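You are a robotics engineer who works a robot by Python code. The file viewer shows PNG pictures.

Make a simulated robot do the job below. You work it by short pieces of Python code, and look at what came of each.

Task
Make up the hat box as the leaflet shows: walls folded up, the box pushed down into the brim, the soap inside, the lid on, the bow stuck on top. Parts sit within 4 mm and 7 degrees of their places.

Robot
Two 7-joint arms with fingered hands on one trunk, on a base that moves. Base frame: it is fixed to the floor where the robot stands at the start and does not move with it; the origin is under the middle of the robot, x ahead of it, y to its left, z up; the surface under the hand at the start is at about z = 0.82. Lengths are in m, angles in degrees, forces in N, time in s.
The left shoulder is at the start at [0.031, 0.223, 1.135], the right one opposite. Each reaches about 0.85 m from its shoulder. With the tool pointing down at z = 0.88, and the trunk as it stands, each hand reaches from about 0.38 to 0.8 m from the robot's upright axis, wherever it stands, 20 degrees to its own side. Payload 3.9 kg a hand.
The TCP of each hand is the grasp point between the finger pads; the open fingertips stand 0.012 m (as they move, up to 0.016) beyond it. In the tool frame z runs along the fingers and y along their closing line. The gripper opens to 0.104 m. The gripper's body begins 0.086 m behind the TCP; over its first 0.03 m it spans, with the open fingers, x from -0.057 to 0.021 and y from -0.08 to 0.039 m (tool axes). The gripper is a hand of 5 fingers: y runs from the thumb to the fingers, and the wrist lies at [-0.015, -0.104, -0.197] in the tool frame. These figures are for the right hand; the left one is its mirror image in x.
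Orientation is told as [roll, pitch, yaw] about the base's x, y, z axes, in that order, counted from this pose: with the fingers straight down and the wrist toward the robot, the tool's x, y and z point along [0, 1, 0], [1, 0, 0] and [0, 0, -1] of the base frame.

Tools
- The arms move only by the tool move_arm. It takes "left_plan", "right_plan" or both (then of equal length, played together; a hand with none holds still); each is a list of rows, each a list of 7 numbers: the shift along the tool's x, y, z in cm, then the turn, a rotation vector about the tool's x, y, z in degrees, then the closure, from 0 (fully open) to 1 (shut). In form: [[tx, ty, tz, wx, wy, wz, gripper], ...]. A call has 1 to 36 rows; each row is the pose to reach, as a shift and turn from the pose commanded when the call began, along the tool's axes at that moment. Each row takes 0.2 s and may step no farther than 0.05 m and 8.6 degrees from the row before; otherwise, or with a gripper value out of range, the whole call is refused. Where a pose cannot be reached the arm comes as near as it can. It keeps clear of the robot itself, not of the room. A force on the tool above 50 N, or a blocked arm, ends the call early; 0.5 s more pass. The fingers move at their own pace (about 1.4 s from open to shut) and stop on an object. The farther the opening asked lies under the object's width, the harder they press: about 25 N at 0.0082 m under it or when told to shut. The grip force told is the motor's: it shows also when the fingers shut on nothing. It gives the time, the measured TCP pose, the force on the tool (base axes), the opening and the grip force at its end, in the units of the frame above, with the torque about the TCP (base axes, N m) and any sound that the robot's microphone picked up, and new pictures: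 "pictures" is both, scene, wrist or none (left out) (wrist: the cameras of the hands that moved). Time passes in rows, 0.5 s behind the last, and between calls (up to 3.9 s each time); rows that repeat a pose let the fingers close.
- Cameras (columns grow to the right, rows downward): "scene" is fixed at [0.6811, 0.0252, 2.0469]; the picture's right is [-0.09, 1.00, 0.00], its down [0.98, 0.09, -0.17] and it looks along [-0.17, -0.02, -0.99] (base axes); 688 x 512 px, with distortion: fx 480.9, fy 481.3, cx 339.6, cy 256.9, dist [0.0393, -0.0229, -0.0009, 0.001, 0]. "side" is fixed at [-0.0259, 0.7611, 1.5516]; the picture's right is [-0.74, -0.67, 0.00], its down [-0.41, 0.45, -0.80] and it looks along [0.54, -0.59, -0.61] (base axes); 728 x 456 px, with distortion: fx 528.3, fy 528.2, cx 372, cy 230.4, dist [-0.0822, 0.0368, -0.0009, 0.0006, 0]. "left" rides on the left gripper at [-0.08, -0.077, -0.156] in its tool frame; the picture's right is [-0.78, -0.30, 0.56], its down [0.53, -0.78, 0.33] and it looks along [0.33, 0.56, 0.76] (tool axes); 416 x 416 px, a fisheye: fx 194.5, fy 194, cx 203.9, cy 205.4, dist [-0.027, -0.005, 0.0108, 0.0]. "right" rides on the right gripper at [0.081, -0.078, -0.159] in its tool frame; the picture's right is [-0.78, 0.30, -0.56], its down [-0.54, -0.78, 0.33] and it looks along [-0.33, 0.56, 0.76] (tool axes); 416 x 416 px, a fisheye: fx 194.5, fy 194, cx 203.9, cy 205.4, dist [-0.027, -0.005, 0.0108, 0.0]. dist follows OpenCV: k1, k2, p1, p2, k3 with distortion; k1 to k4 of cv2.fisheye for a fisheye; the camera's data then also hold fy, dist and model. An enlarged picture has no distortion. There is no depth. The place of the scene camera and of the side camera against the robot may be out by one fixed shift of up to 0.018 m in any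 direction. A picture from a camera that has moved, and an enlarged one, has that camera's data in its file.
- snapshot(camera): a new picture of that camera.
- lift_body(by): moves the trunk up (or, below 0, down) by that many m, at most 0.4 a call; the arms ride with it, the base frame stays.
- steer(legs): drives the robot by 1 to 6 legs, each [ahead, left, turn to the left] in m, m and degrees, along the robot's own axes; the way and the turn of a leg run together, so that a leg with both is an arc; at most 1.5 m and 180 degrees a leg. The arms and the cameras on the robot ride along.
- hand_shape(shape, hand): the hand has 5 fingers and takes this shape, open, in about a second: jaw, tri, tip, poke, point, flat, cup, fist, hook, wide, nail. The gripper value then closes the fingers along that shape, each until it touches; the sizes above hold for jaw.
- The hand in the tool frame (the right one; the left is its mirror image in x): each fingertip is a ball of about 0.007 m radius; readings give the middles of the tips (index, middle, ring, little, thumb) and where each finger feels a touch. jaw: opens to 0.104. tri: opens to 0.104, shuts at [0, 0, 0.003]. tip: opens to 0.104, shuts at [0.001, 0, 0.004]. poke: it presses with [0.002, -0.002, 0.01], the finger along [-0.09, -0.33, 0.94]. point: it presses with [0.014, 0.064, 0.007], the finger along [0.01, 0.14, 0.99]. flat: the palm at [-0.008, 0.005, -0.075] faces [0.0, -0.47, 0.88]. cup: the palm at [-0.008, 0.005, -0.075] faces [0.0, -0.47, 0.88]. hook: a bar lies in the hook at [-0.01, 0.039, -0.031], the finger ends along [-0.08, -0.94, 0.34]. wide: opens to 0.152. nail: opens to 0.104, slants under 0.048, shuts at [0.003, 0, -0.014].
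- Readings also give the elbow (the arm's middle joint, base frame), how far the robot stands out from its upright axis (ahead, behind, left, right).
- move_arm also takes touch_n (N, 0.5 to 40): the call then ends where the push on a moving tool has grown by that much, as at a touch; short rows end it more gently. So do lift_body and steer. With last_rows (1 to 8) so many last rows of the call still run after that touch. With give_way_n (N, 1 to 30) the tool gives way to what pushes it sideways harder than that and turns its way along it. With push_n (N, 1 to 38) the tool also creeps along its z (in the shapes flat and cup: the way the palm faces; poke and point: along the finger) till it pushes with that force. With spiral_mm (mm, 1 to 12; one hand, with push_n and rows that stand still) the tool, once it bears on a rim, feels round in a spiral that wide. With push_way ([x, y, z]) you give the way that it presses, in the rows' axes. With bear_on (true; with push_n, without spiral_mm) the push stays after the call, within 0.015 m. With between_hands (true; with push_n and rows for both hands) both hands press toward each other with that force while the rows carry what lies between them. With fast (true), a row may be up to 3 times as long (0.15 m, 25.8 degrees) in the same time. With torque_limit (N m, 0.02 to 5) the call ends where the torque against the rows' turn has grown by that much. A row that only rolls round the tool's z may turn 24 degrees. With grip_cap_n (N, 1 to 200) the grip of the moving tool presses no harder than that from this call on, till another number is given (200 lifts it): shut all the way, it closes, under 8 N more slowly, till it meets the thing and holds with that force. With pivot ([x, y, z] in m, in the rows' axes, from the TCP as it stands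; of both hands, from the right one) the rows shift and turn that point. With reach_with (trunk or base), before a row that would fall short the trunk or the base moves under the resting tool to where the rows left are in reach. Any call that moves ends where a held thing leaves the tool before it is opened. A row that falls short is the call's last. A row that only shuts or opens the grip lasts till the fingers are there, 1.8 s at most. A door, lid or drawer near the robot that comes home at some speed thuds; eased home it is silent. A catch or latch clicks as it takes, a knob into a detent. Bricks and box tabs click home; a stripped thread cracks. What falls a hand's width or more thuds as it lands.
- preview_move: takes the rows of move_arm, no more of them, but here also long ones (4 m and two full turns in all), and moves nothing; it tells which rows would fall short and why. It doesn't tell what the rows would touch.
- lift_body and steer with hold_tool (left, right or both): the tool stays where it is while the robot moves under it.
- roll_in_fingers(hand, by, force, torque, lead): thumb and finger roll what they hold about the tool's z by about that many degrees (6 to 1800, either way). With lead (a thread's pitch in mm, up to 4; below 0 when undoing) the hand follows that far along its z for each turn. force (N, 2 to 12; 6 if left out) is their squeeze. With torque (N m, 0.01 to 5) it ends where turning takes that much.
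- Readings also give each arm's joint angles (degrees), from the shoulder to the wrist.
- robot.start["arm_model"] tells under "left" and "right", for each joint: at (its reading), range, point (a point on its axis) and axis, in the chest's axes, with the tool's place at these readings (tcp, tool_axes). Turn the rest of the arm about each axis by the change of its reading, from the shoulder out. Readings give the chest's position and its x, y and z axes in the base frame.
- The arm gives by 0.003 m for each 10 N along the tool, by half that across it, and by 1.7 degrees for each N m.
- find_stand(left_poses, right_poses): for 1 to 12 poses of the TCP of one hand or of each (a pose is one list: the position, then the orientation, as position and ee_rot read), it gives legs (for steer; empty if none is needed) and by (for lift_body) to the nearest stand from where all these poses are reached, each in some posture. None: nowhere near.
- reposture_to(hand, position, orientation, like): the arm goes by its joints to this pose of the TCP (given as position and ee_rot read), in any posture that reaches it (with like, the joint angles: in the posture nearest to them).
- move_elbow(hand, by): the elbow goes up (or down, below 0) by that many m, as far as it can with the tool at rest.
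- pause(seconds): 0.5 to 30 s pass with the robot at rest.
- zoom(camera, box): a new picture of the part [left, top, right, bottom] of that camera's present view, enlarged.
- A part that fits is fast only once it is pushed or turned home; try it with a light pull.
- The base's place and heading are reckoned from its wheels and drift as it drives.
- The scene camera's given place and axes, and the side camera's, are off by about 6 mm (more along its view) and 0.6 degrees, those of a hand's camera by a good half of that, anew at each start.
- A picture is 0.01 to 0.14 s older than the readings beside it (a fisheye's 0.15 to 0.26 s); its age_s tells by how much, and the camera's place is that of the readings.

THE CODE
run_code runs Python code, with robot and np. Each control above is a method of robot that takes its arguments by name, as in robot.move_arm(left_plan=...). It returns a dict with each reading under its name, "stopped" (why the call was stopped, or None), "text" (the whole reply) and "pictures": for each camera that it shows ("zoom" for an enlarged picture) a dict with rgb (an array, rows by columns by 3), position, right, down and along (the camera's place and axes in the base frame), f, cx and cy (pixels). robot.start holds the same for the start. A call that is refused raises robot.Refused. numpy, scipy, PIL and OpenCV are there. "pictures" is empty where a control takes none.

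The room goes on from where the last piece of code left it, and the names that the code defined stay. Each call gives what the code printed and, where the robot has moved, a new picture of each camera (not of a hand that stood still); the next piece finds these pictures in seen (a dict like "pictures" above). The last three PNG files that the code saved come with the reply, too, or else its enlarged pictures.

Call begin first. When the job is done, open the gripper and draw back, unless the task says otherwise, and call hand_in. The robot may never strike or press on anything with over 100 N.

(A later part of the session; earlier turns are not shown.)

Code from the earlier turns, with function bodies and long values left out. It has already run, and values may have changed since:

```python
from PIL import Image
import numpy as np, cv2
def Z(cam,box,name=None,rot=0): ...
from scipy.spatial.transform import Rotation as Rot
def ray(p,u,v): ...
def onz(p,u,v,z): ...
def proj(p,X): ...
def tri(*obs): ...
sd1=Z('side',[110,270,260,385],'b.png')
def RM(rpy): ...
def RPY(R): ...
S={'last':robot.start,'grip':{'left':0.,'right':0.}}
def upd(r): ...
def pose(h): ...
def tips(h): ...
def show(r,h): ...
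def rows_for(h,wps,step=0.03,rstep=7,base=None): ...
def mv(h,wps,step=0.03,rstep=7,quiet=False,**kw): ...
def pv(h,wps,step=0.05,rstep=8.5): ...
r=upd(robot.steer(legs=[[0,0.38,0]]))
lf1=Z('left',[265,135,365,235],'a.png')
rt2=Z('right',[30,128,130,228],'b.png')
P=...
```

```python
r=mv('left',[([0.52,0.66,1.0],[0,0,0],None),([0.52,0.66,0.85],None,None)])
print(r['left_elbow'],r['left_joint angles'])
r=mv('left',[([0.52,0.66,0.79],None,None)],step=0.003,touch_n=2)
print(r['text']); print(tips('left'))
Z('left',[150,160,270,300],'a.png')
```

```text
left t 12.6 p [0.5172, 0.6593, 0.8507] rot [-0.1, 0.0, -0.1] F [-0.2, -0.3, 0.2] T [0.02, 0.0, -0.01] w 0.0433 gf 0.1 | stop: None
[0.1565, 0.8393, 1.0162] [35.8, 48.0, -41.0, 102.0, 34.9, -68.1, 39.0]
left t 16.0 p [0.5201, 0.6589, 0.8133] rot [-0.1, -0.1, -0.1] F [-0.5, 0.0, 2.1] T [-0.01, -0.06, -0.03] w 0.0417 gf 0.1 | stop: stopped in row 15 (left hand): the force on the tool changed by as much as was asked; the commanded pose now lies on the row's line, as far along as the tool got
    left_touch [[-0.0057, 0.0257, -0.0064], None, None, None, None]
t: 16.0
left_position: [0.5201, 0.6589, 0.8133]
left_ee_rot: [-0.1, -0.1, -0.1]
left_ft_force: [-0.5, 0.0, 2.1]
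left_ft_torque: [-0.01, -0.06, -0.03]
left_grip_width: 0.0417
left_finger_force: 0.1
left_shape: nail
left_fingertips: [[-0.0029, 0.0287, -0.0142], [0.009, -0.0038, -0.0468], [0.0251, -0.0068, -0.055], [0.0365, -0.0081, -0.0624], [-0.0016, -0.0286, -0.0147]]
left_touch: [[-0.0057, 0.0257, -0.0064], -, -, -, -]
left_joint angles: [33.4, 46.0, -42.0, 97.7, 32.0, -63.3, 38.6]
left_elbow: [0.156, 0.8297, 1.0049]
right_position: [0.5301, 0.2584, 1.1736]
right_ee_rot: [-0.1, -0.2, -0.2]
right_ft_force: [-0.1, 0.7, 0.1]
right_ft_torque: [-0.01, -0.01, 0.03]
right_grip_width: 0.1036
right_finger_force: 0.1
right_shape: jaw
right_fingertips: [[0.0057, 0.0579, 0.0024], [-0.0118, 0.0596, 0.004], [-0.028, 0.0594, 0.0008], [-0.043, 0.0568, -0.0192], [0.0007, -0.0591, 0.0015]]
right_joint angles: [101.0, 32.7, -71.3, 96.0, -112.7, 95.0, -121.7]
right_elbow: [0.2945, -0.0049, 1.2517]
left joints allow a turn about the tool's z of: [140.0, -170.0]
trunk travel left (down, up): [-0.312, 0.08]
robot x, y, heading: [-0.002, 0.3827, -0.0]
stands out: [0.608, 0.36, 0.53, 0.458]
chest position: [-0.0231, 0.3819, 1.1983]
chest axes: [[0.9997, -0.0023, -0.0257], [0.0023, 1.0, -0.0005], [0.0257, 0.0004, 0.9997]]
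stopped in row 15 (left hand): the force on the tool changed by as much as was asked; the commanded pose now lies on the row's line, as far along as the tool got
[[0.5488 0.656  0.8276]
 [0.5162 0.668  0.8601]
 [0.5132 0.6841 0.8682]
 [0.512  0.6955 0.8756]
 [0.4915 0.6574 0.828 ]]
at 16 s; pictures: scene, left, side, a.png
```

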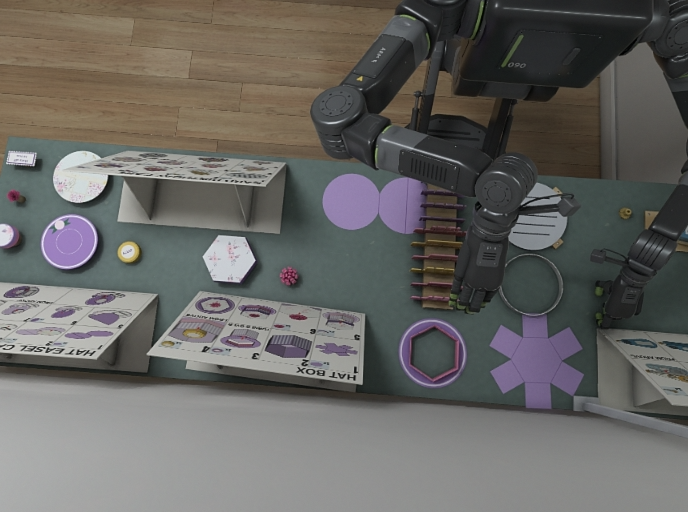

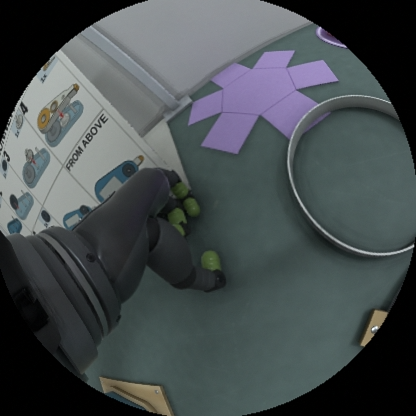

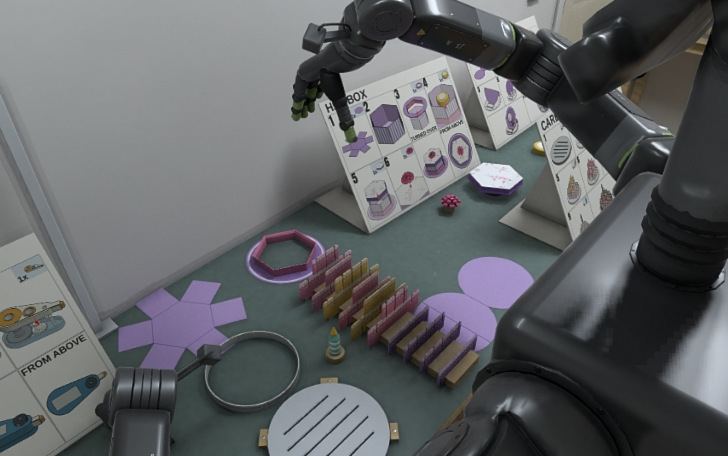

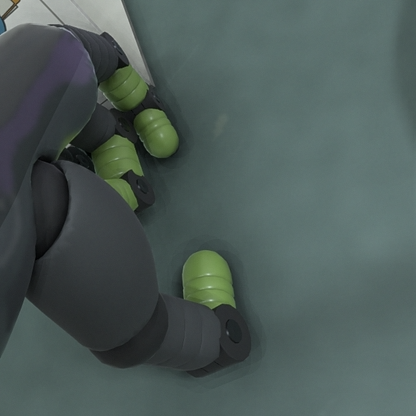

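```python
import time
TZ=0.820
def projd(p,X):
    X=np.atleast_2d(np.asarray(X,float))-np.array(p['position'])
    C=np.stack([X@np.array(p['right']),X@np.array(p['down']),X@np.array(p['along'])],-1)
    if 'dist' not in p: return np.stack([p['cx']+p['f']*C[:,0]/C[:,2],p['cy']+p['f']*C[:,1]/C[:,2]],-1)
    if len(p['dist'])==4:
        rr=np.hypot(C[:,0],C[:,1]); th=np.arctan2(rr,C[:,2]); k=p['dist']
        td=th*(1+k[0]*th**2+k[1]*th**4+k[2]*th**6+k[3]*th**8)
        return np.stack([p['cx']+p['f']*td*C[:,0]/rr,p['cy']+p['fy']*td*C[:,1]/rr],-1)
    K=np.array([[p['f'],0,p['cx']],[0,p['fy'],p['cy']],[0,0,1]])
    return cv2.projectPoints(C.reshape(-1,1,3),np.zeros(3),np.zeros(3),K,np.array(p['dist'],float))[0].reshape(-1,2)
def ZA(cam,X,rad,name=None,dz=0.0):
    p=robot.snapshot(camera=cam)['pictures'][cam]
    X=np.array(X,float)
    pts=[X+[rad*np.cos(a),rad*np.sin(a),z] for a in np.linspace(0,2*np.pi,12,endpoint=False) for z in (0,dz)]
    uv=projd(p,pts); H,W=p['rgb'].shape[:2]
    lo=np.maximum(uv.min(0),0); hi=np.minimum(uv.max(0),[W-1,H-1])
    z=Z(cam,[int(lo[0]),int(lo[1]),int(hi[0])+1,int(hi[1])+1],name)
    z=dict(z); z['cam']=cam; z['Rfull']=np.array([p['right'],p['down'],p['along']]).T
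    return z
B0=np.array([0.679,0.511,0.8215])
views=[]
views.append(ZA('scene',B0,0.125)); 
views.append(ZA('left',B0,0.125)); views.append(ZA('right',B0,0.125))
mv('left',[([0.52,0.66,0.90],None,None),([0.55,0.62,0.98],None,None)])
views.append(ZA('left',B0,0.125,'a.png'))
mv('left',[([0.62,0.60,0.98],[0,0,25],None)])
views.append(ZA('left',B0,0.125,'b.png'))
mv('left',[([0.60,0.62,0.95],[0,0,-25],None)])
views.append(ZA('left',B0,0.125,'c.png'))
print([ (v['cam'],v['along']) for v in views])
```

```text
left t 18.6 p [0.5492, 0.6205, 0.9774] rot [0.0, 0.0, -0.1] F [0.5, 0.5, 0.3] T [-0.01, -0.03, 0.0] w 0.0422 gf 0.1 | stop: None
left t 20.0 p [0.6218, 0.5985, 0.9823] rot [-0.3, 0.1, 25.0] F [-0.4, 0.1, 0.4] T [-0.02, 0.02, 0.02] w 0.0422 gf 0.1 | stop: None
left t 22.2 p [0.6009, 0.6225, 0.9515] rot [0.2, -0.1, -24.9] F [-1.1, -0.4, 0.7] T [-0.03, 0.0, 0.01] w 0.0422 gf 0.1 | stop: None
[('scene', array([-0.17  , -0.0157, -0.9853])), ('left', array([ 0.5598,  0.3311, -0.7597])), ('right', array([ 0.5577, -0.3364, -0.7588])), ('left', array([ 0.5582,  0.3304, -0.7611])), ('left', array([ 0.3644,  0.5353, -0.762 ])), ('left', array([ 0.6494,  0.0699, -0.7573]))]
at 22 s; pictures: scene, left, side, a.png, b.png, c.png
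```

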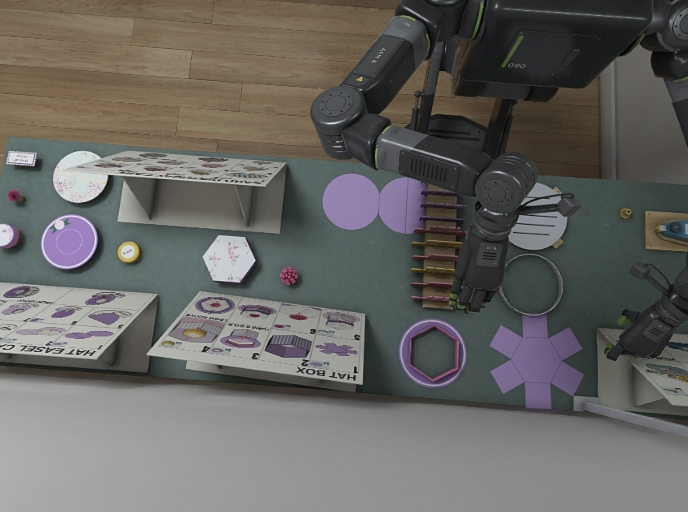

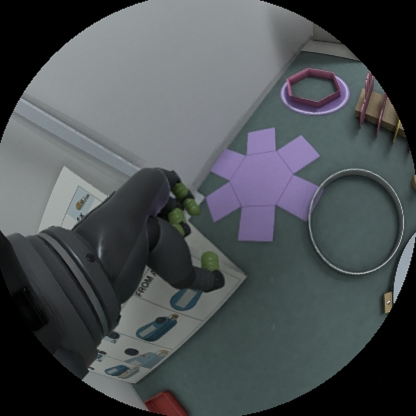

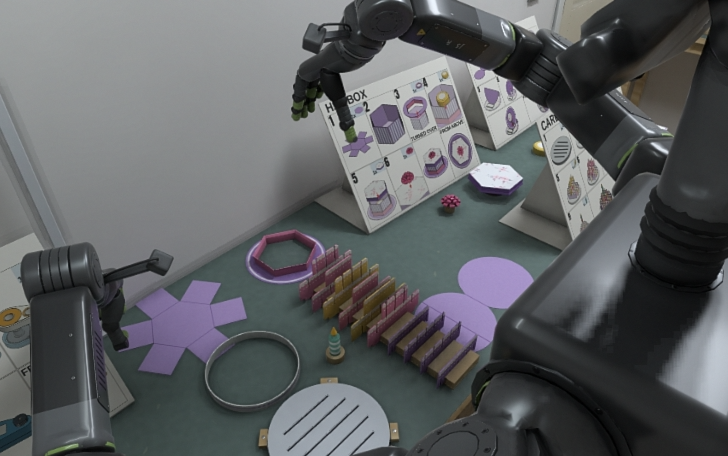

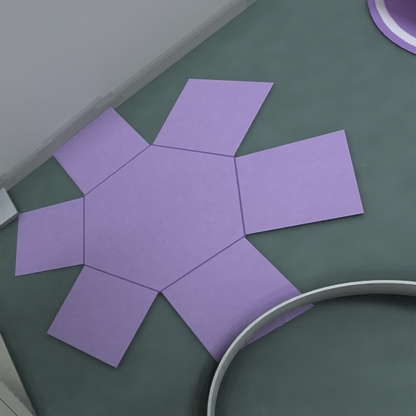

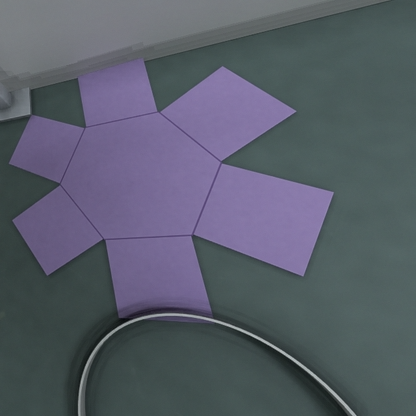

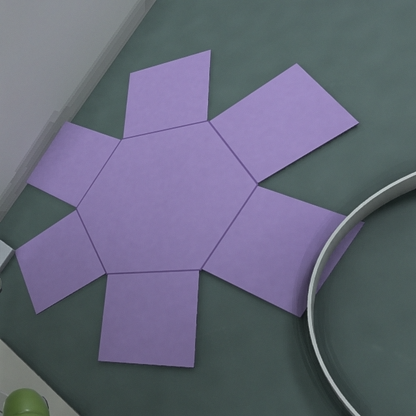

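```python
mv('left',[([0.50,0.70,1.02],[0,0,0],None)])
views.append(ZA('left',B0,0.125))
mv('right',[([0.58,0.33,1.02],[0,0,20],None)])
views.append(ZA('right',B0,0.125,'a.png'))
mv('right',[([0.64,0.37,0.98],[0,0,45],None)])
views.append(ZA('right',B0,0.125,'b.png'))
mv('right',[([0.60,0.40,0.98],[0,0,0],None)])
views.append(ZA('right',B0,0.125,'c.png'))
mv('right',[([0.55,0.26,1.05],[0,0,10],None)])
views.append(ZA('right',B0,0.125))
sd1=dict(sd1); sd1['cam']='side'; views.append(sd1)
```

```text
left t 24.2 p [0.5007, 0.701, 1.0186] rot [-0.1, 0.1, -0.2] F [-0.3, -0.1, 0.1] T [0.02, 0.04, 0.01] w 0.0422 gf 0.0 | stop: None
right t 26.6 p [0.5805, 0.328, 1.0221] rot [0.0, 0.2, 19.9] F [0.1, 0.3, -0.7] T [-0.01, 0.01, 0.01] w 0.1037 gf 0.1 | stop: None
right t 27.9 p [0.6278, 0.362, 0.988] rot [-0.4, -0.2, 40.0] F [0.1, 0.7, -0.5] T [0.0, 0.03, 0.0] w 0.1037 gf 0.0 | stop: None
right t 29.4 p [0.601, 0.4004, 0.9796] rot [0.4, 0.1, 0.1] F [-0.2, 0.1, -0.3] T [0.0, -0.01, -0.04] w 0.1037 gf 0.1 | stop: None
right t 31.1 p [0.5486, 0.2587, 1.0501] rot [-0.1, 0.4, 10.1] F [0.4, 0.0, -0.9] T [-0.01, -0.02, -0.04] w 0.1037 gf 0.1 | stop: None
at 31 s; pictures: scene, right, left, side, a.png, b.png, c.png
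```

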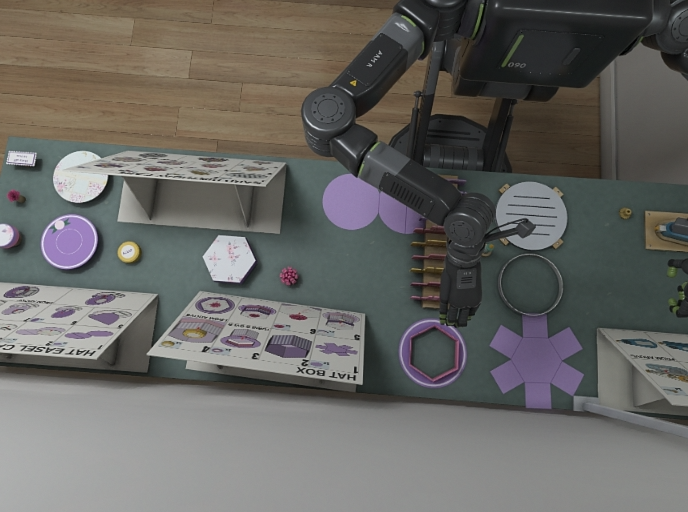

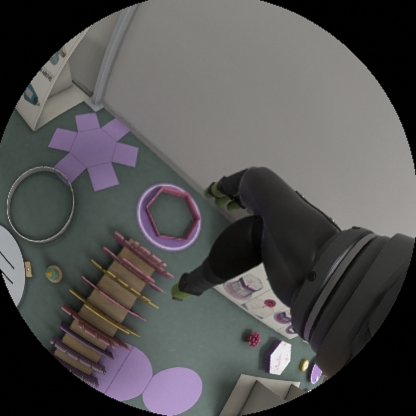

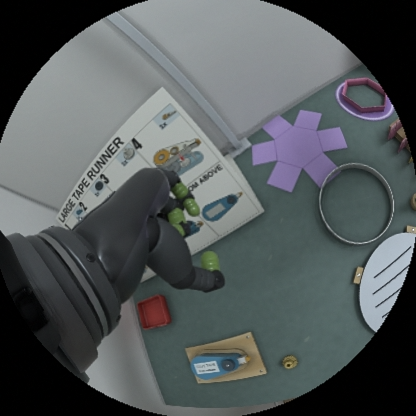

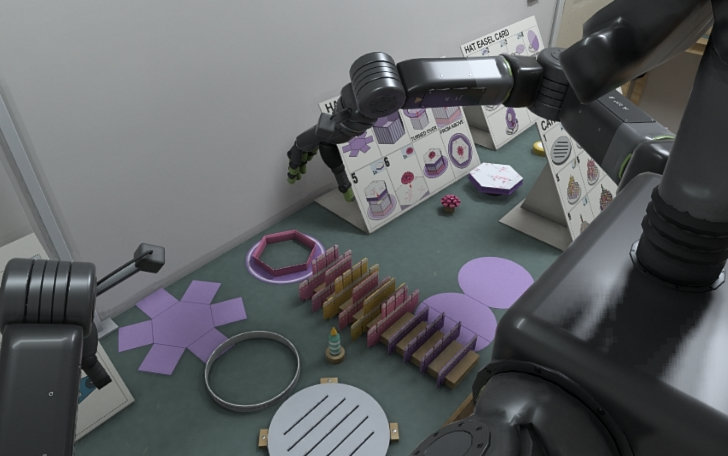

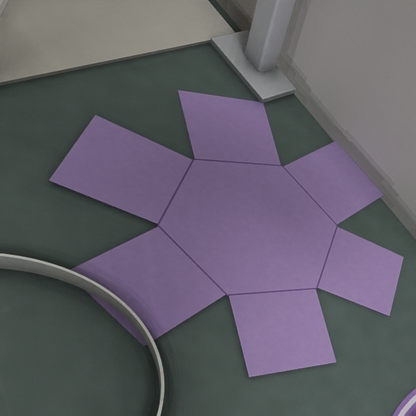

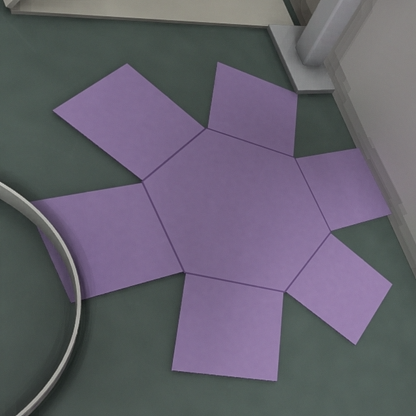

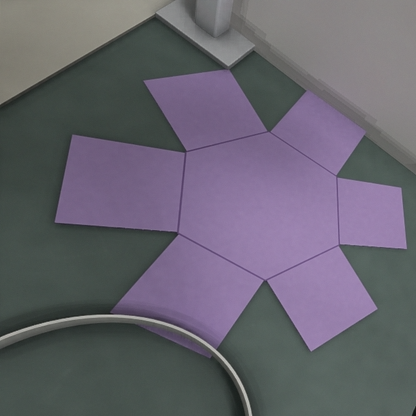

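```python
from scipy.optimize import least_squares
def purple_score(rgb):
    f=rgb.astype(float)+5
    return (f[...,0]+f[...,2])/2/f[...,1]
def edge_pts(rgb,thr=None):
    f=cv2.GaussianBlur(rgb.astype(np.float32),(0,0),0.7)
    s=(f[...,0]+f[...,2])/2-f[...,1]
    m=(s>10).astype(np.uint8)
    hi=np.median(s[m>0]); lo=np.percentile(s,15); t=(hi+lo)/2
    up=cv2.resize(s,None,fx=4,fy=4,interpolation=cv2.INTER_CUBIC)
    cs,_=cv2.findContours((up>t).astype(np.uint8),cv2.RETR_EXTERNAL,cv2.CHAIN_APPROX_NONE)
    c=max(cs,key=cv2.contourArea)[:,0,:].astype(float)
    return ((c+0.5)/4-0.5)[::12]
CAL={c:np.zeros(6) for c in ['scene','side','left','right']}
def cor(p,d=None):
    d=CAL[p['cam']] if d is None else d
    M=np.array([p['right'],p['down'],p['along']]).T
    U,_,Vt=np.linalg.svd(M); M=U@Vt
    M2=M@Rot.from_rotvec(d[3:]).as_matrix()
    q=dict(p); q['position']=np.array(p['position'])+M@d[:3]; q['right'],q['down'],q['along']=M2.T
    return q
def backz(p,uv,z):
    uv=np.atleast_2d(uv)
    d=np.array(p['along'])[None]+np.outer((uv[:,0]-p['cx'])/p['f'],p['right'])+np.outer((uv[:,1]-p['cy'])/p['f'],p['down'])
    o=np.array(p['position']); return o+d*((z-o[2])/d[:,2])[:,None]
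def blank_sd(xy,par):
    cx,cy,th,L,hw=par
    q=xy-[cx,cy]; a=np.arctan2(q[:,1],q[:,0])-th; k=np.round(a/(np.pi/3)); a=a-k*np.pi/3
    rr=np.hypot(*q.T); u=rr*np.cos(a); v=np.abs(rr*np.sin(a))
    return np.maximum(u-L,v-hw),k.astype(int)%6,u,v
for v in views: v['pts']=edge_pts(v['rgb'])
cams=['scene','side','left','right']
par0=np.array([0.680,0.511,np.radians(3.7),0.1145,0.0305])
def res(x,sel):
    out=[]
    for i,v in enumerate(views):
        d=x[5+6*cams.index(v['cam']):][:6]
        xy=backz(cor(v,d),v['pts'][sel[i]],0.8212)[:,:2]
        off=x[29+2*i:31+2*i]
        out.append(blank_sd(xy+off,x[:5])[0]/0.0004/np.sqrt(len(xy)/30))
        out.append(off/0.0008)
    for j,c in enumerate(cams):
        d=x[5+6*j:][:6]; s=(0.012,0.010) if j<2 else (0.002,0.005)
        out+= [d[:3]/s[0],d[3:]/s[1]]
    return np.concatenate(out)
x=np.r_[par0,np.zeros(24+2*len(views))]
for it,tol in enumerate([0.015,0.004,0.002]):
    sel=[]
    for i,v in enumerate(views):
        xy=backz(cor(v,x[5+6*cams.index(v['cam']):][:6]),v['pts'],0.8212)[:,:2]+x[29+2*i:31+2*i]
        sd,k,u,vv=blank_sd(xy,x[:5])
        sel.append((np.abs(sd)<tol)&~((k==3)&(u>0.085))&~((k==0)&(u>0.1))&(u>0.06))
    sol=least_squares(res,x,args=(sel,),loss='soft_l1'); x=sol.x
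print('blank',x[:2],np.degrees(x[2]),x[3:5],sol.cost)
for j,c in enumerate(cams):
    CAL[c]=x[5+6*j:][:6]; print(c,CAL[c][:3]*1000,np.degrees(CAL[c][3:]))
print(x[29:].reshape(-1,2)*1000,[s.sum() for s in sel])
J=sol.jac; print(np.sqrt(np.diag(np.linalg.inv(J.T@J)))[:5])
```

```text
blank [0.6715 0.508 ] 3.2971527194635946 [0.1133 0.0302] 153.31983366776396
scene [  2.1011 -11.416   20.9167] [-0.0446  0.0763  0.3227]
side [ 3.746  19.6445 13.0051] [ 0.2123 -0.0677  0.449 ]
left [ 1.5421  3.167  -8.8025] [ 0.0845 -0.111  -0.4203]
right [ 1.0414  6.7812 -1.9394] [0.6663 0.1236 0.3832]
[[-0.0448  0.0051]
 [ 0.7395  0.4816]
 [-0.5352  0.4805]
 [ 0.6541 -1.3312]
 [-0.5098 -1.3765]
 [-0.4275  0.522 ]
 [-0.3123  0.4459]
 [ 0.3275  0.4146]
 [ 0.3829 -0.5311]
 [-8.2084  0.7147]
 [ 1.4046 -1.7032]
 [-0.0093 -0.0134]] [np.int64(478), np.int64(279), np.int64(307), np.int64(329), np.int64(303), np.int64(342), np.int64(310), np.int64(331), np.int64(352), np.int64(126), np.int64(298), np.int64(461)]
[0.0013 0.0014 0.004  0.0002 0.    ]
at 31 s; pictures: none, as the robot has not moved
```

```python
def draw(p,pts,name=None,col=(255,0,0),rad=None,im=None,lines=False):
    im=p['rgb'].copy() if im is None else im
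    pts=np.atleast_2d(pts); uv=proj(p,pts)
    if lines:
        cv2.polylines(im,[np.round(uv*16).astype(np.int32)],True,col,1,cv2.LINE_AA,4)
    else:
      for X,q in zip(pts,uv):
        rr=2 if rad is None else rad*p['f']/((X-np.array(p['position']))@np.array(p['along']))
        cv2.circle(im,tuple(int(round(c*16)) for c in q),int(rr*16),col,1,cv2.LINE_AA,4)
    if name: Image.fromarray(im).save(name)
    return im
ims=[]
for v in views[1:11]:
    im=v['rgb'].copy()
    for q in v['pts']: cv2.circle(im,(int(q[0]),int(q[1])),1,(255,255,0),-1)
    ims.append(cv2.resize(im,(300,300)))
Image.fromarray(np.vstack([np.hstack(ims[:5]),np.hstack(ims[5:])])).save('a.png')
z=Z('left',[160,170,250,290]); im=draw(z,tips('left'),rad=0.007); Image.fromarray(cv2.resize(im,None,fx=2,fy=2)).save('b.png')
z=Z('right',[150,165,260,310]); im=draw(z,tips('right'),rad=0.007); Image.fromarray(cv2.resize(im,None,fx=2,fy=2)).save('c.png')
for v in views: print(v['cam'],v['position'],v['f'],v['cx'],v['cy'],v['age_s'])
```

```text
scene [0.6811 0.0252 2.0469] 2371.3 -613.2 -245.1 0.119
left [0.4447 0.578  0.9718] 280.3 43.1 463.0 0.231
right [0.451  0.3407 1.3296] 531.9 662.2 334.2 0.204
left [0.4729 0.5407 1.1358] 480.1 -37.8 305.0 0.242
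left [0.5862 0.4938 1.1388] 331.0 -59.2 142.7 0.215
left [0.4976 0.5814 1.1074] 490.3 10.4 270.1 0.218
left [0.4245 0.6199 1.1776] 478.2 -105.6 399.8 0.244
right [0.4807 0.3782 1.1792] 514.7 498.6 343.7 0.228
right [0.5146 0.3745 1.1446] 544.5 432.3 291.2 0.217
right [0.5219 0.4798 1.1381] 427.5 468.5 239.7 0.224
right [0.459  0.3258 1.207 ] 443.4 557.6 399.2 0.215
side [-0.0259  0.7611  1.5516] 2012.1 1090.4 -151.5 0.106
at 31 s; pictures: a.png, b.png, c.png
```

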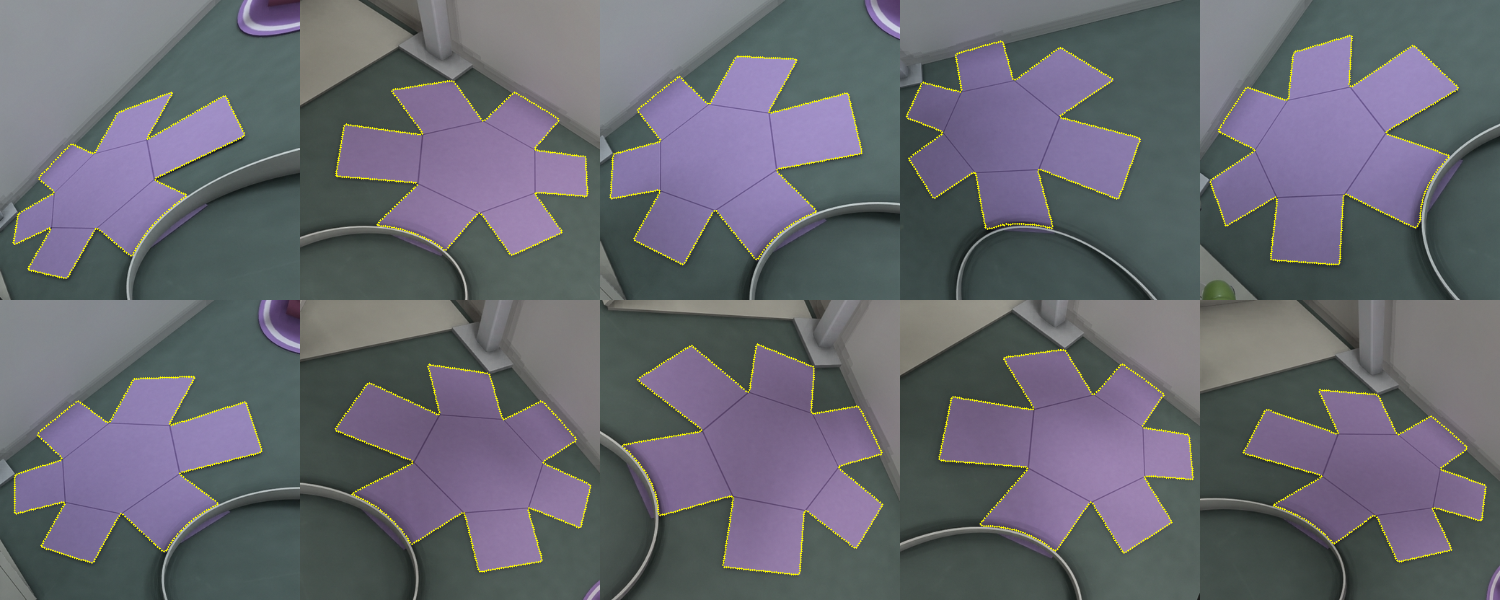

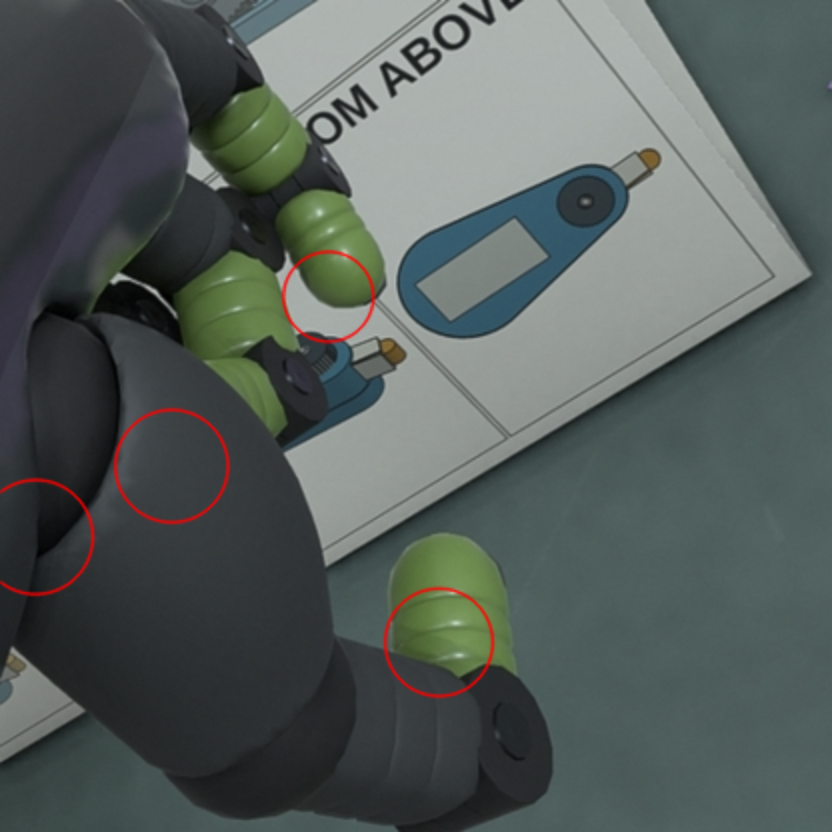

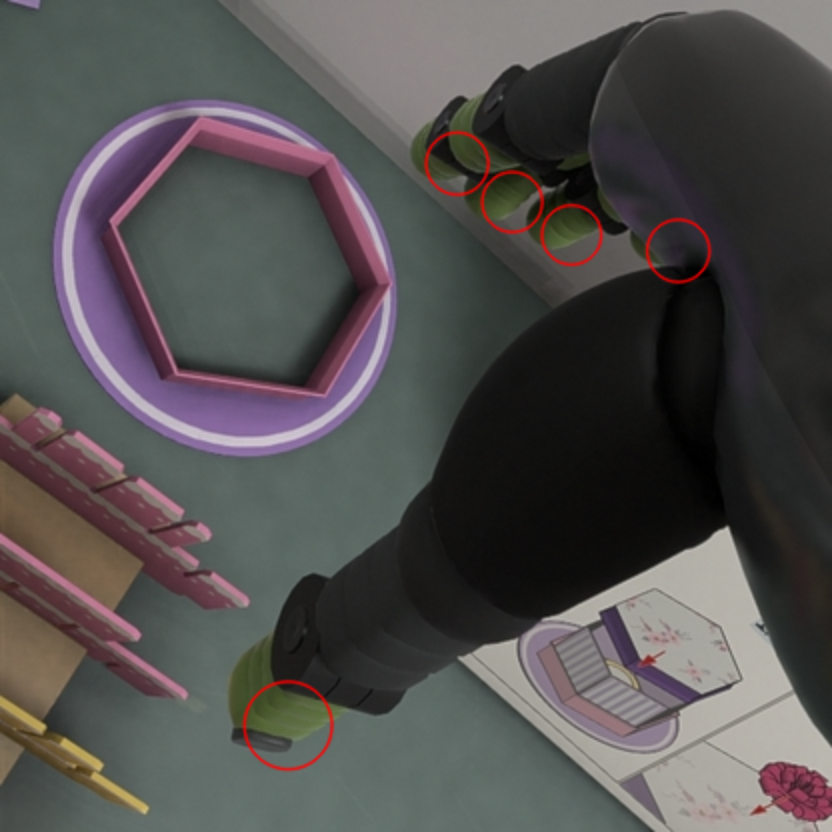

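```python
zl=dict(Z('left',[160,170,250,290]),cam='left'); zr=dict(Z('right',[150,165,260,310]),cam='right')
tl=tips('left'); tr=tips('right')
tipobs=[(zl,tl[4],(449/2,592/2)),(zl,tl[0],(340/2,263/2)),(zr,tr[4],(272/2,700/2)),(zr,tr[0],(448/2,153/2))]
NV=len(views)
def vcam(x,i):
    v=views[i]; q=cor(v,x[5+6*cams.index(v['cam']):][:6]); q['position']=q['position']+x[29+3*i:32+3*i]; return q
def res(x,sel):
    out=[]
    for i,v in enumerate(views):
        xy=backz(vcam(x,i),v['pts'][sel[i]],0.8212)[:,:2]
        out.append(blank_sd(xy,x[:5])[0]/0.0004/np.sqrt(len(xy)/30))
        out.append(x[29+3*i:32+3*i]/0.0012)
    for j,c in enumerate(cams):
        d=x[5+6*j:][:6]; s=(np.array([.012,.012,.018]),0.010) if j<2 else (np.array([.0035,.0035,.007]),0.006)
        out+= [d[:3]/s[0],d[3:]/s[1]]
    for p,X,uv in tipobs:
        q=cor(p,x[5+6*cams.index(p['cam']):][:6]); out.append((proj(q,X)-uv)/p['f']*0.18/0.0015)
    return np.concatenate(out)
x=np.r_[x[:29],np.zeros(3*NV)]
for it,tol in enumerate([0.02,0.01,0.004,0.002,0.0015]):
    sel=[]
    for i,v in enumerate(views):
        xy=backz(vcam(x,i),v['pts'],0.8212)[:,:2]
        sd,k,u,vv=blank_sd(xy,x[:5])
        sel.append((np.abs(sd)<tol)&~((k==3)&(u>0.085))&~((k==0)&(u>0.1))&(u>0.06))
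    sol=least_squares(res,x,args=(sel,),loss='soft_l1' if it>0 else 'linear',x_scale=1e-3); x=sol.x
print('blank',x[:2],np.degrees(x[2]),x[3:5],sol.cost)
for j,c in enumerate(cams):
    CAL[c]=x[5+6*j:][:6]; print(c,CAL[c][:3]*1000,np.degrees(CAL[c][3:]))
print(x[29:].reshape(-1,3)*1000,[int(s.sum()) for s in sel])
print(res(x,sel)[-8:])
J=sol.jac; print(np.sqrt(np.diag(np.linalg.inv(J.T@J)))[:5])
```

```text
blank [0.672  0.5095] 3.4415588151921397 [0.1135 0.0303] 105.72482471671665
scene [  2.0615 -10.3569  19.0362] [-0.064   0.0828  0.179 ]
side [ 4.5629 19.3003 11.3833] [ 0.2159 -0.1825  0.3634]
left [ 0.3034  3.7518 -8.783 ] [ 0.0181 -0.165  -0.5367]
right [ 1.2513  4.5807 -3.2399] [0.6028 0.1566 0.1999]
[[-0.0889  0.0122 -0.0439]
 [ 0.5386  0.3575 -0.1749]
 [-0.5623  1.1217  0.2729]
 [ 0.1032 -1.3976  0.9659]
 [ 0.4136 -1.243  -0.0308]
 [-0.5703  0.4536 -0.7091]
 [-0.1226  0.0902 -0.5645]
 [ 0.4553  0.819  -0.7068]
 [ 0.7685 -0.2972 -0.7783]
 [-9.3101  0.9976 -0.2   ]
 [ 0.445  -2.277   1.5387]
 [-0.0502 -0.0083 -0.1074]] [478, 278, 307, 328, 305, 342, 310, 332, 352, 121, 298, 462]
[-1.394   0.1709 -0.7254  0.6378  1.0178 -0.0494 -0.1065  0.071 ]
[0.001  0.001  0.0035 0.0004 0.0001]
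at 31 s; pictures: 075_zoom.png, 076_zoom.png
```

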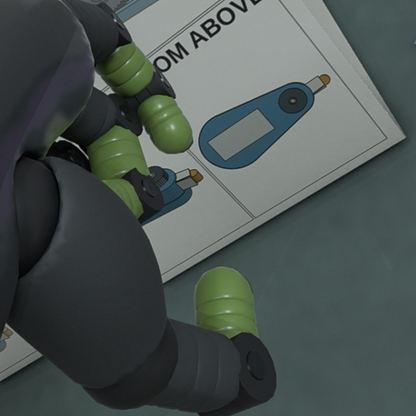

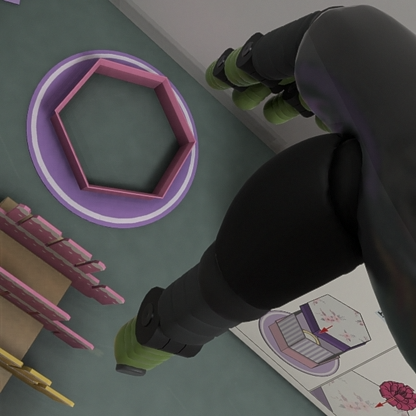

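```python
def blank_outline(cx,cy,th,L=0.1135,hw=0.0303,z=0.8212,ap=0.054):
    P=[]
    for k in range(6):
        a=th+k*np.pi/3; u=np.array([np.cos(a),np.sin(a)]); w=np.array([-u[1],u[0]])
        for (s,t) in [(ap,-hw),(L,-hw),(L,hw),(ap,hw)]: P.append([*(np.array([cx,cy])+u*s+w*t),z])
    return np.array(P)
BL=x[:5].copy()
ims=[draw(cor(views[i]),blank_outline(*BL),lines=True) for i in (8,9,10)]
Image.fromarray(np.hstack(ims)).save('a.png')
v=views[9]; print(v['right'],v['down'],v['along'],v['Rfull'].T)
```

```text
[ 0.2993 -0.7783  0.552 ] [-0.776  -0.5352 -0.3337] [ 0.5551 -0.3285 -0.7641] [[ 0.2993 -0.7783  0.552 ]
 [-0.776  -0.5352 -0.3337]
 [ 0.5551 -0.3285 -0.7641]]
at 31 s; pictures: a.png
```

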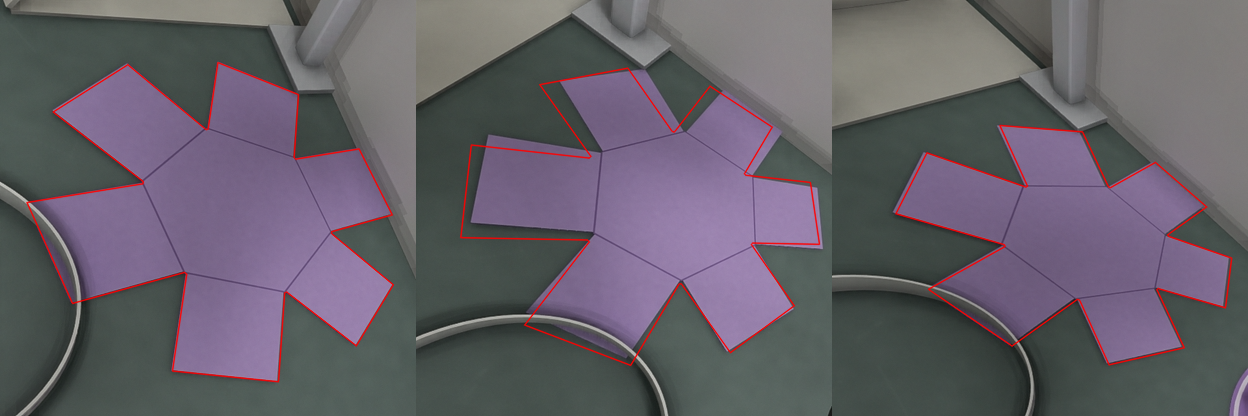

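```python
def mv(h,wps,step=0.03,rstep=7,quiet=False,**kw):
    rows=rows_for(h,wps,step,rstep)
    assert len(rows)<=36,len(rows)
    r=upd(robot.move_arm(**{h+'_plan':rows},**kw))
    S['grip'][h]=rows[-1][6]
    if not quiet: show(r,h)
    tg=[w[0] for w in wps if w[0] is not None]
    if tg and r['stopped'] is None and 'push_n' not in kw and np.linalg.norm(pose(h)[0]-tg[-1])>0.005:
        print('  !! SHORT',pose(h)[0]-tg[-1]); print('\n'.join(l for l in r['text'].split('\n') if not l.split(':')[0] in r))
    return r
def wait(s=0.5): return upd(robot.pause(seconds=s))
mv('left',[([0.52,0.62,1.02],[0,0,0],None)])
ims=[]
for g in [0.2,0.3,0.4,0.48,0.55,0.7,0.85,1.0]:
    r=mv('left',[(None,None,g,1)],quiet=True); r=wait()
    print(g,r['left_grip_width'],r['left_fingertips'][0],r['left_fingertips'][4],r['left_fingertips'][1])
    p,R=pose('left')
    z=ZA('right',p+[0,0,-0.01],0.06,dz=0.08); ims.append(cv2.resize(z['rgb'],(380,380)))
Image.fromarray(np.vstack([np.hstack(ims[:4]),np.hstack(ims[4:])])).save('a.png')
```

```text
left t 32.8 p [0.5182, 0.6186, 1.0201] rot [0.0, 0.2, -0.2] F [-0.7, -1.0, 0.3] T [0.0, 0.04, -0.01] w 0.0422 gf 0.0 | stop: None
0.2 0.085 [-0.0007, 0.0487, 0.0042] [-0.0002, -0.0498, 0.0031] [0.009, -0.0038, -0.0468]
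0.3 0.0757 [-0.0004, 0.0433, 0.0038] [0.0001, -0.0438, 0.003] [0.009, -0.0038, -0.0468]
0.4 0.0625 [-0.0005, 0.0383, -0.0029] [-0.0004, -0.0391, -0.0048] [0.009, -0.0038, -0.0468]
0.48 0.0541 [0.0, 0.0342, -0.0086] [-0.0003, -0.0353, -0.0102] [0.009, -0.0038, -0.0468]
0.55 0.0465 [-0.0014, 0.0309, -0.0135] [-0.001, -0.0313, -0.0137] [0.009, -0.0038, -0.0468]
0.7 0.0309 [-0.0016, 0.0236, -0.0129] [-0.001, -0.0232, -0.0149] [0.0088, -0.0031, -0.0473]
0.85 0.0159 [-0.0033, 0.0157, -0.0139] [-0.0019, -0.0157, -0.0153] [0.0088, -0.0031, -0.0473]
1.0 0.0 [-0.0033, 0.0032, -0.0139] [-0.0024, -0.0087, -0.015] [0.0086, -0.0034, -0.0525]
at 46 s; pictures: scene, left, side, a.png
```

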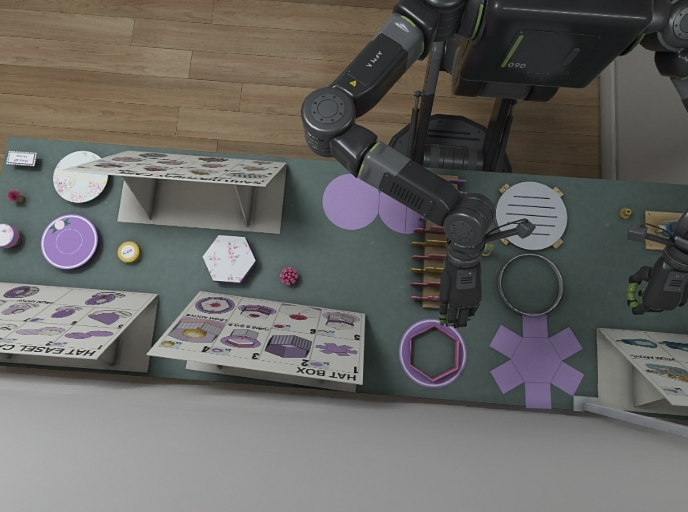

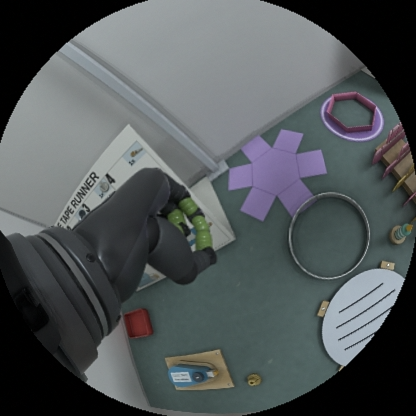

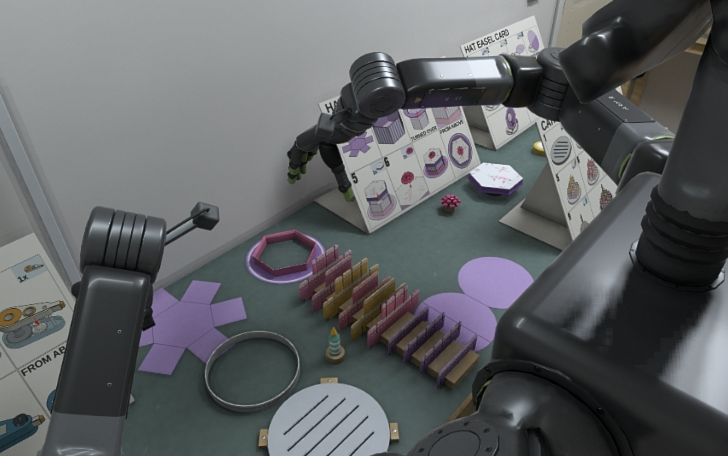

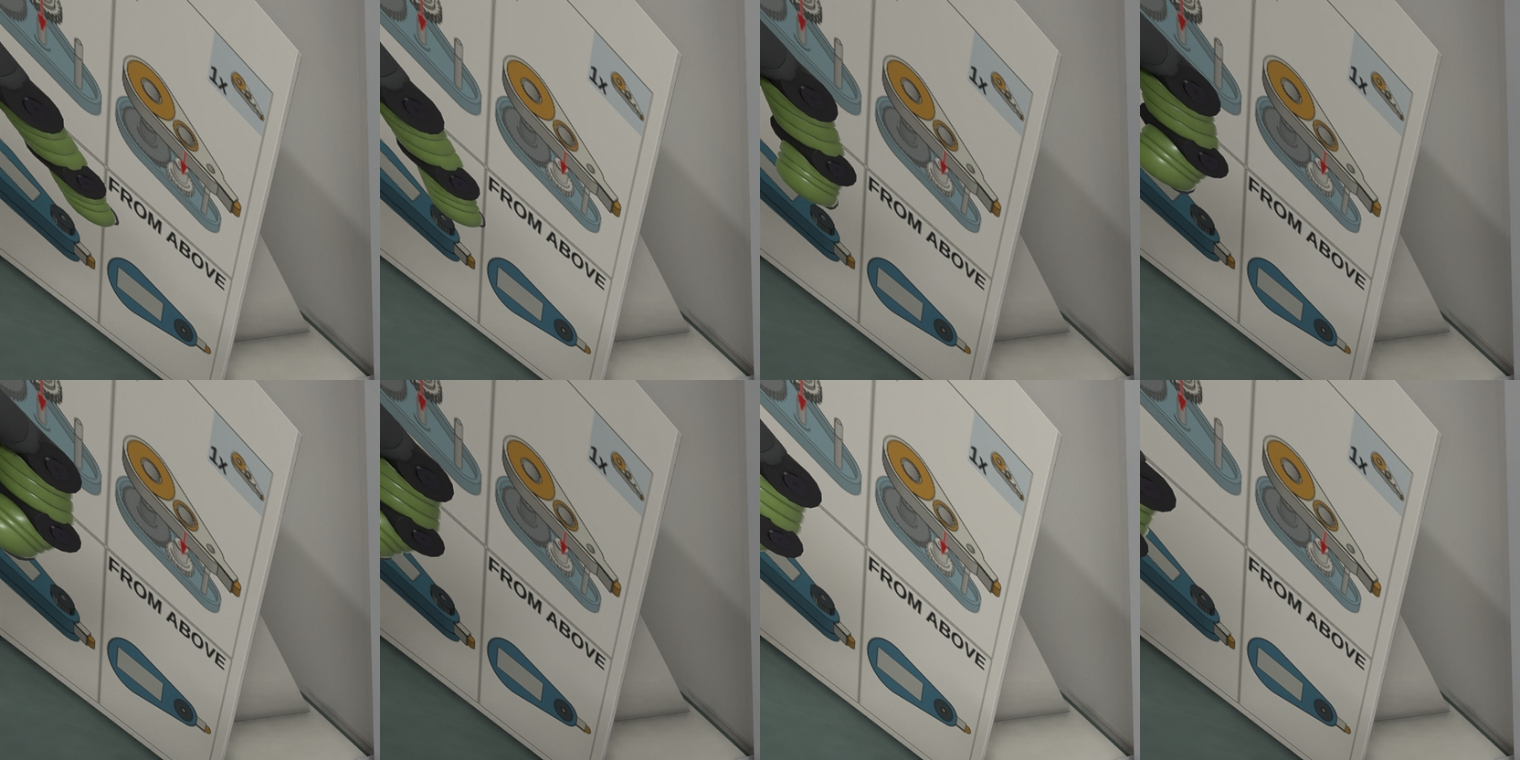

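```python
mv('left',[([0.50,0.70,1.0],[0,0,0],0.5)])
r=upd(robot.hand_shape(shape='nail',hand='right')); S['grip']['right']=0
BC=BL[:2].copy(); BT=BL[2]
def fdir(k,th=None):
    a=(BT if th is None else th)+k*np.pi/3; return np.array([np.cos(a),np.sin(a),0.])
def bc(z=TZ): return np.array([*BC,z])
for k,yaw in [(4,-26.6),(5,33.4)]:
    p=bc(0.82)+fdir(k)*0.10; print(k,p)
    pv('right',[([*p[:2],0.95],[0,0,yaw],None),(p,None,None)])
print(S['last']['right_joint angles'])
```

```text
left t 47.6 p [0.5002, 0.7013, 0.9998] rot [0.1, -0.3, 0.4] F [1.0, -0.6, 1.2] T [0.02, -0.01, 0.0] w 0.0525 gf 0.1 | stop: None
4 [0.6273 0.4201 0.82  ]
every row is in reach
right fingertips at the last pose, as now bent (base frame): [[0.679, 0.396, 0.819], [0.619, 0.416, 0.867], [0.609, 0.403, 0.874], [0.602, 0.394, 0.881], [0.573, 0.449, 0.818]]
5 [0.7271 0.4261 0.82  ]
right hand would fall short: row 5, 6, 7, 8, 9 (row 5: joint 7 at its end (1 is at the shoulder); short by 0.01 m and 1.0 degrees; the last pose is in reach with the trunk moved by -0.25 m; with reach_with the robot looks for a place from which the rows are in reach)
right fingertips at the last pose, as now bent (base frame): [[0.775, 0.46, 0.819], [0.728, 0.418, 0.868], [0.734, 0.403, 0.876], [0.74, 0.393, 0.883], [0.677, 0.395, 0.819]]
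[96.5, 38.0, -87.6, 98.7, -114.4, 72.1, -125.7]
at 50 s; pictures: scene, right, left, side
```

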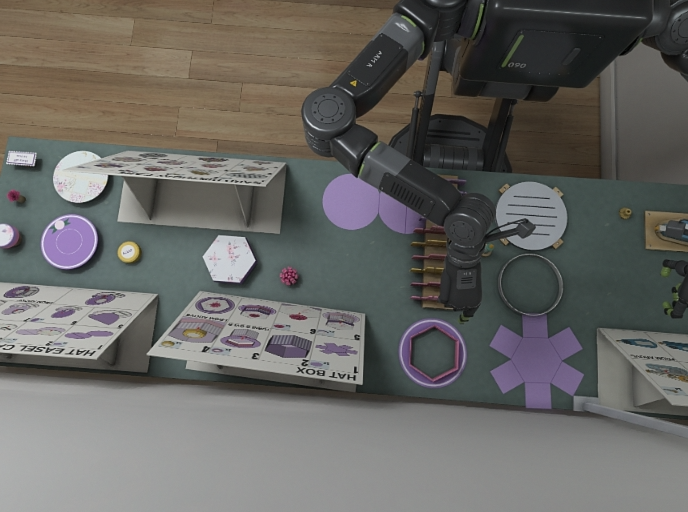

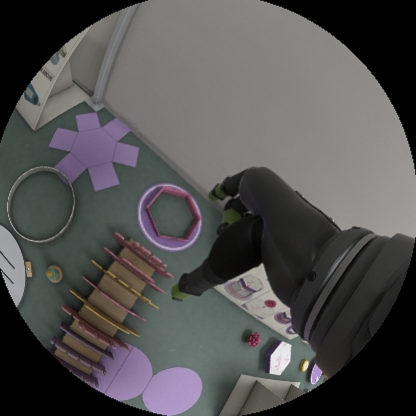

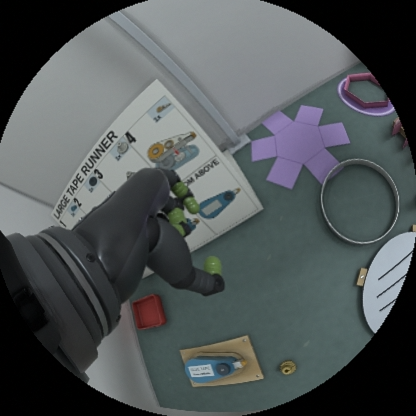

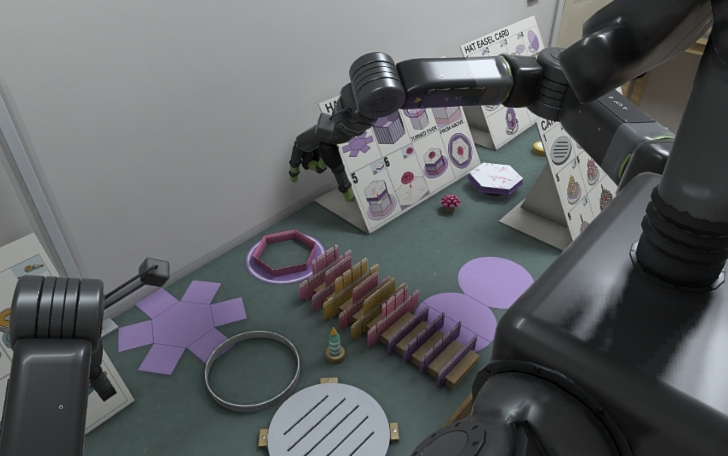

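```python
def sheet(items,name,h=420):
    ims=[]
    for im in items:
        if isinstance(im,dict): im=im['rgb']
        ims.append(cv2.resize(im,(int(im.shape[1]*h/im.shape[0]),h),interpolation=cv2.INTER_CUBIC))
    Image.fromarray(np.hstack(ims)).save(name)
pN=bc(0.82)+fdir(4)*0.101
mv('right',[([*pN[:2],0.97],[0,0,-26.6],0.40),([*pN[:2],0.845],None,None)])
wait()
print(tips('right'),S['last']['right_elbow'])
a=ZA('right',pN,0.06,dz=0.03); b=ZA('side',pN,0.08,dz=0.05); c=ZA('left',pN,0.08,dz=0.05)
for z,n in ((a,'a.png'),(b,'b.png'),(c,'c.png')):
    q=cor(z); im=draw(q,blank_outline(*BL),lines=True); im=draw(q,tips('right')[[0,4]],rad=0.007,im=im,col=(255,255,0)); sheet([im],n,700)
```

```text
right t 54.5 p [0.6272, 0.424, 0.8461] rot [-0.1, -0.2, -26.9] F [-0.2, -0.6, 0.3] T [-0.03, -0.03, 0.01] w 0.0623 gf 0.1 | stop: None
[[0.6622 0.4039 0.8488]
 [0.6201 0.4154 0.8922]
 [0.6104 0.4022 0.9001]
 [0.6053 0.3927 0.9071]
 [0.5941 0.4392 0.8493]] [0.3217, 0.2412, 1.1195]
at 55 s; pictures: scene, right, side, a.png, b.png, c.png
```

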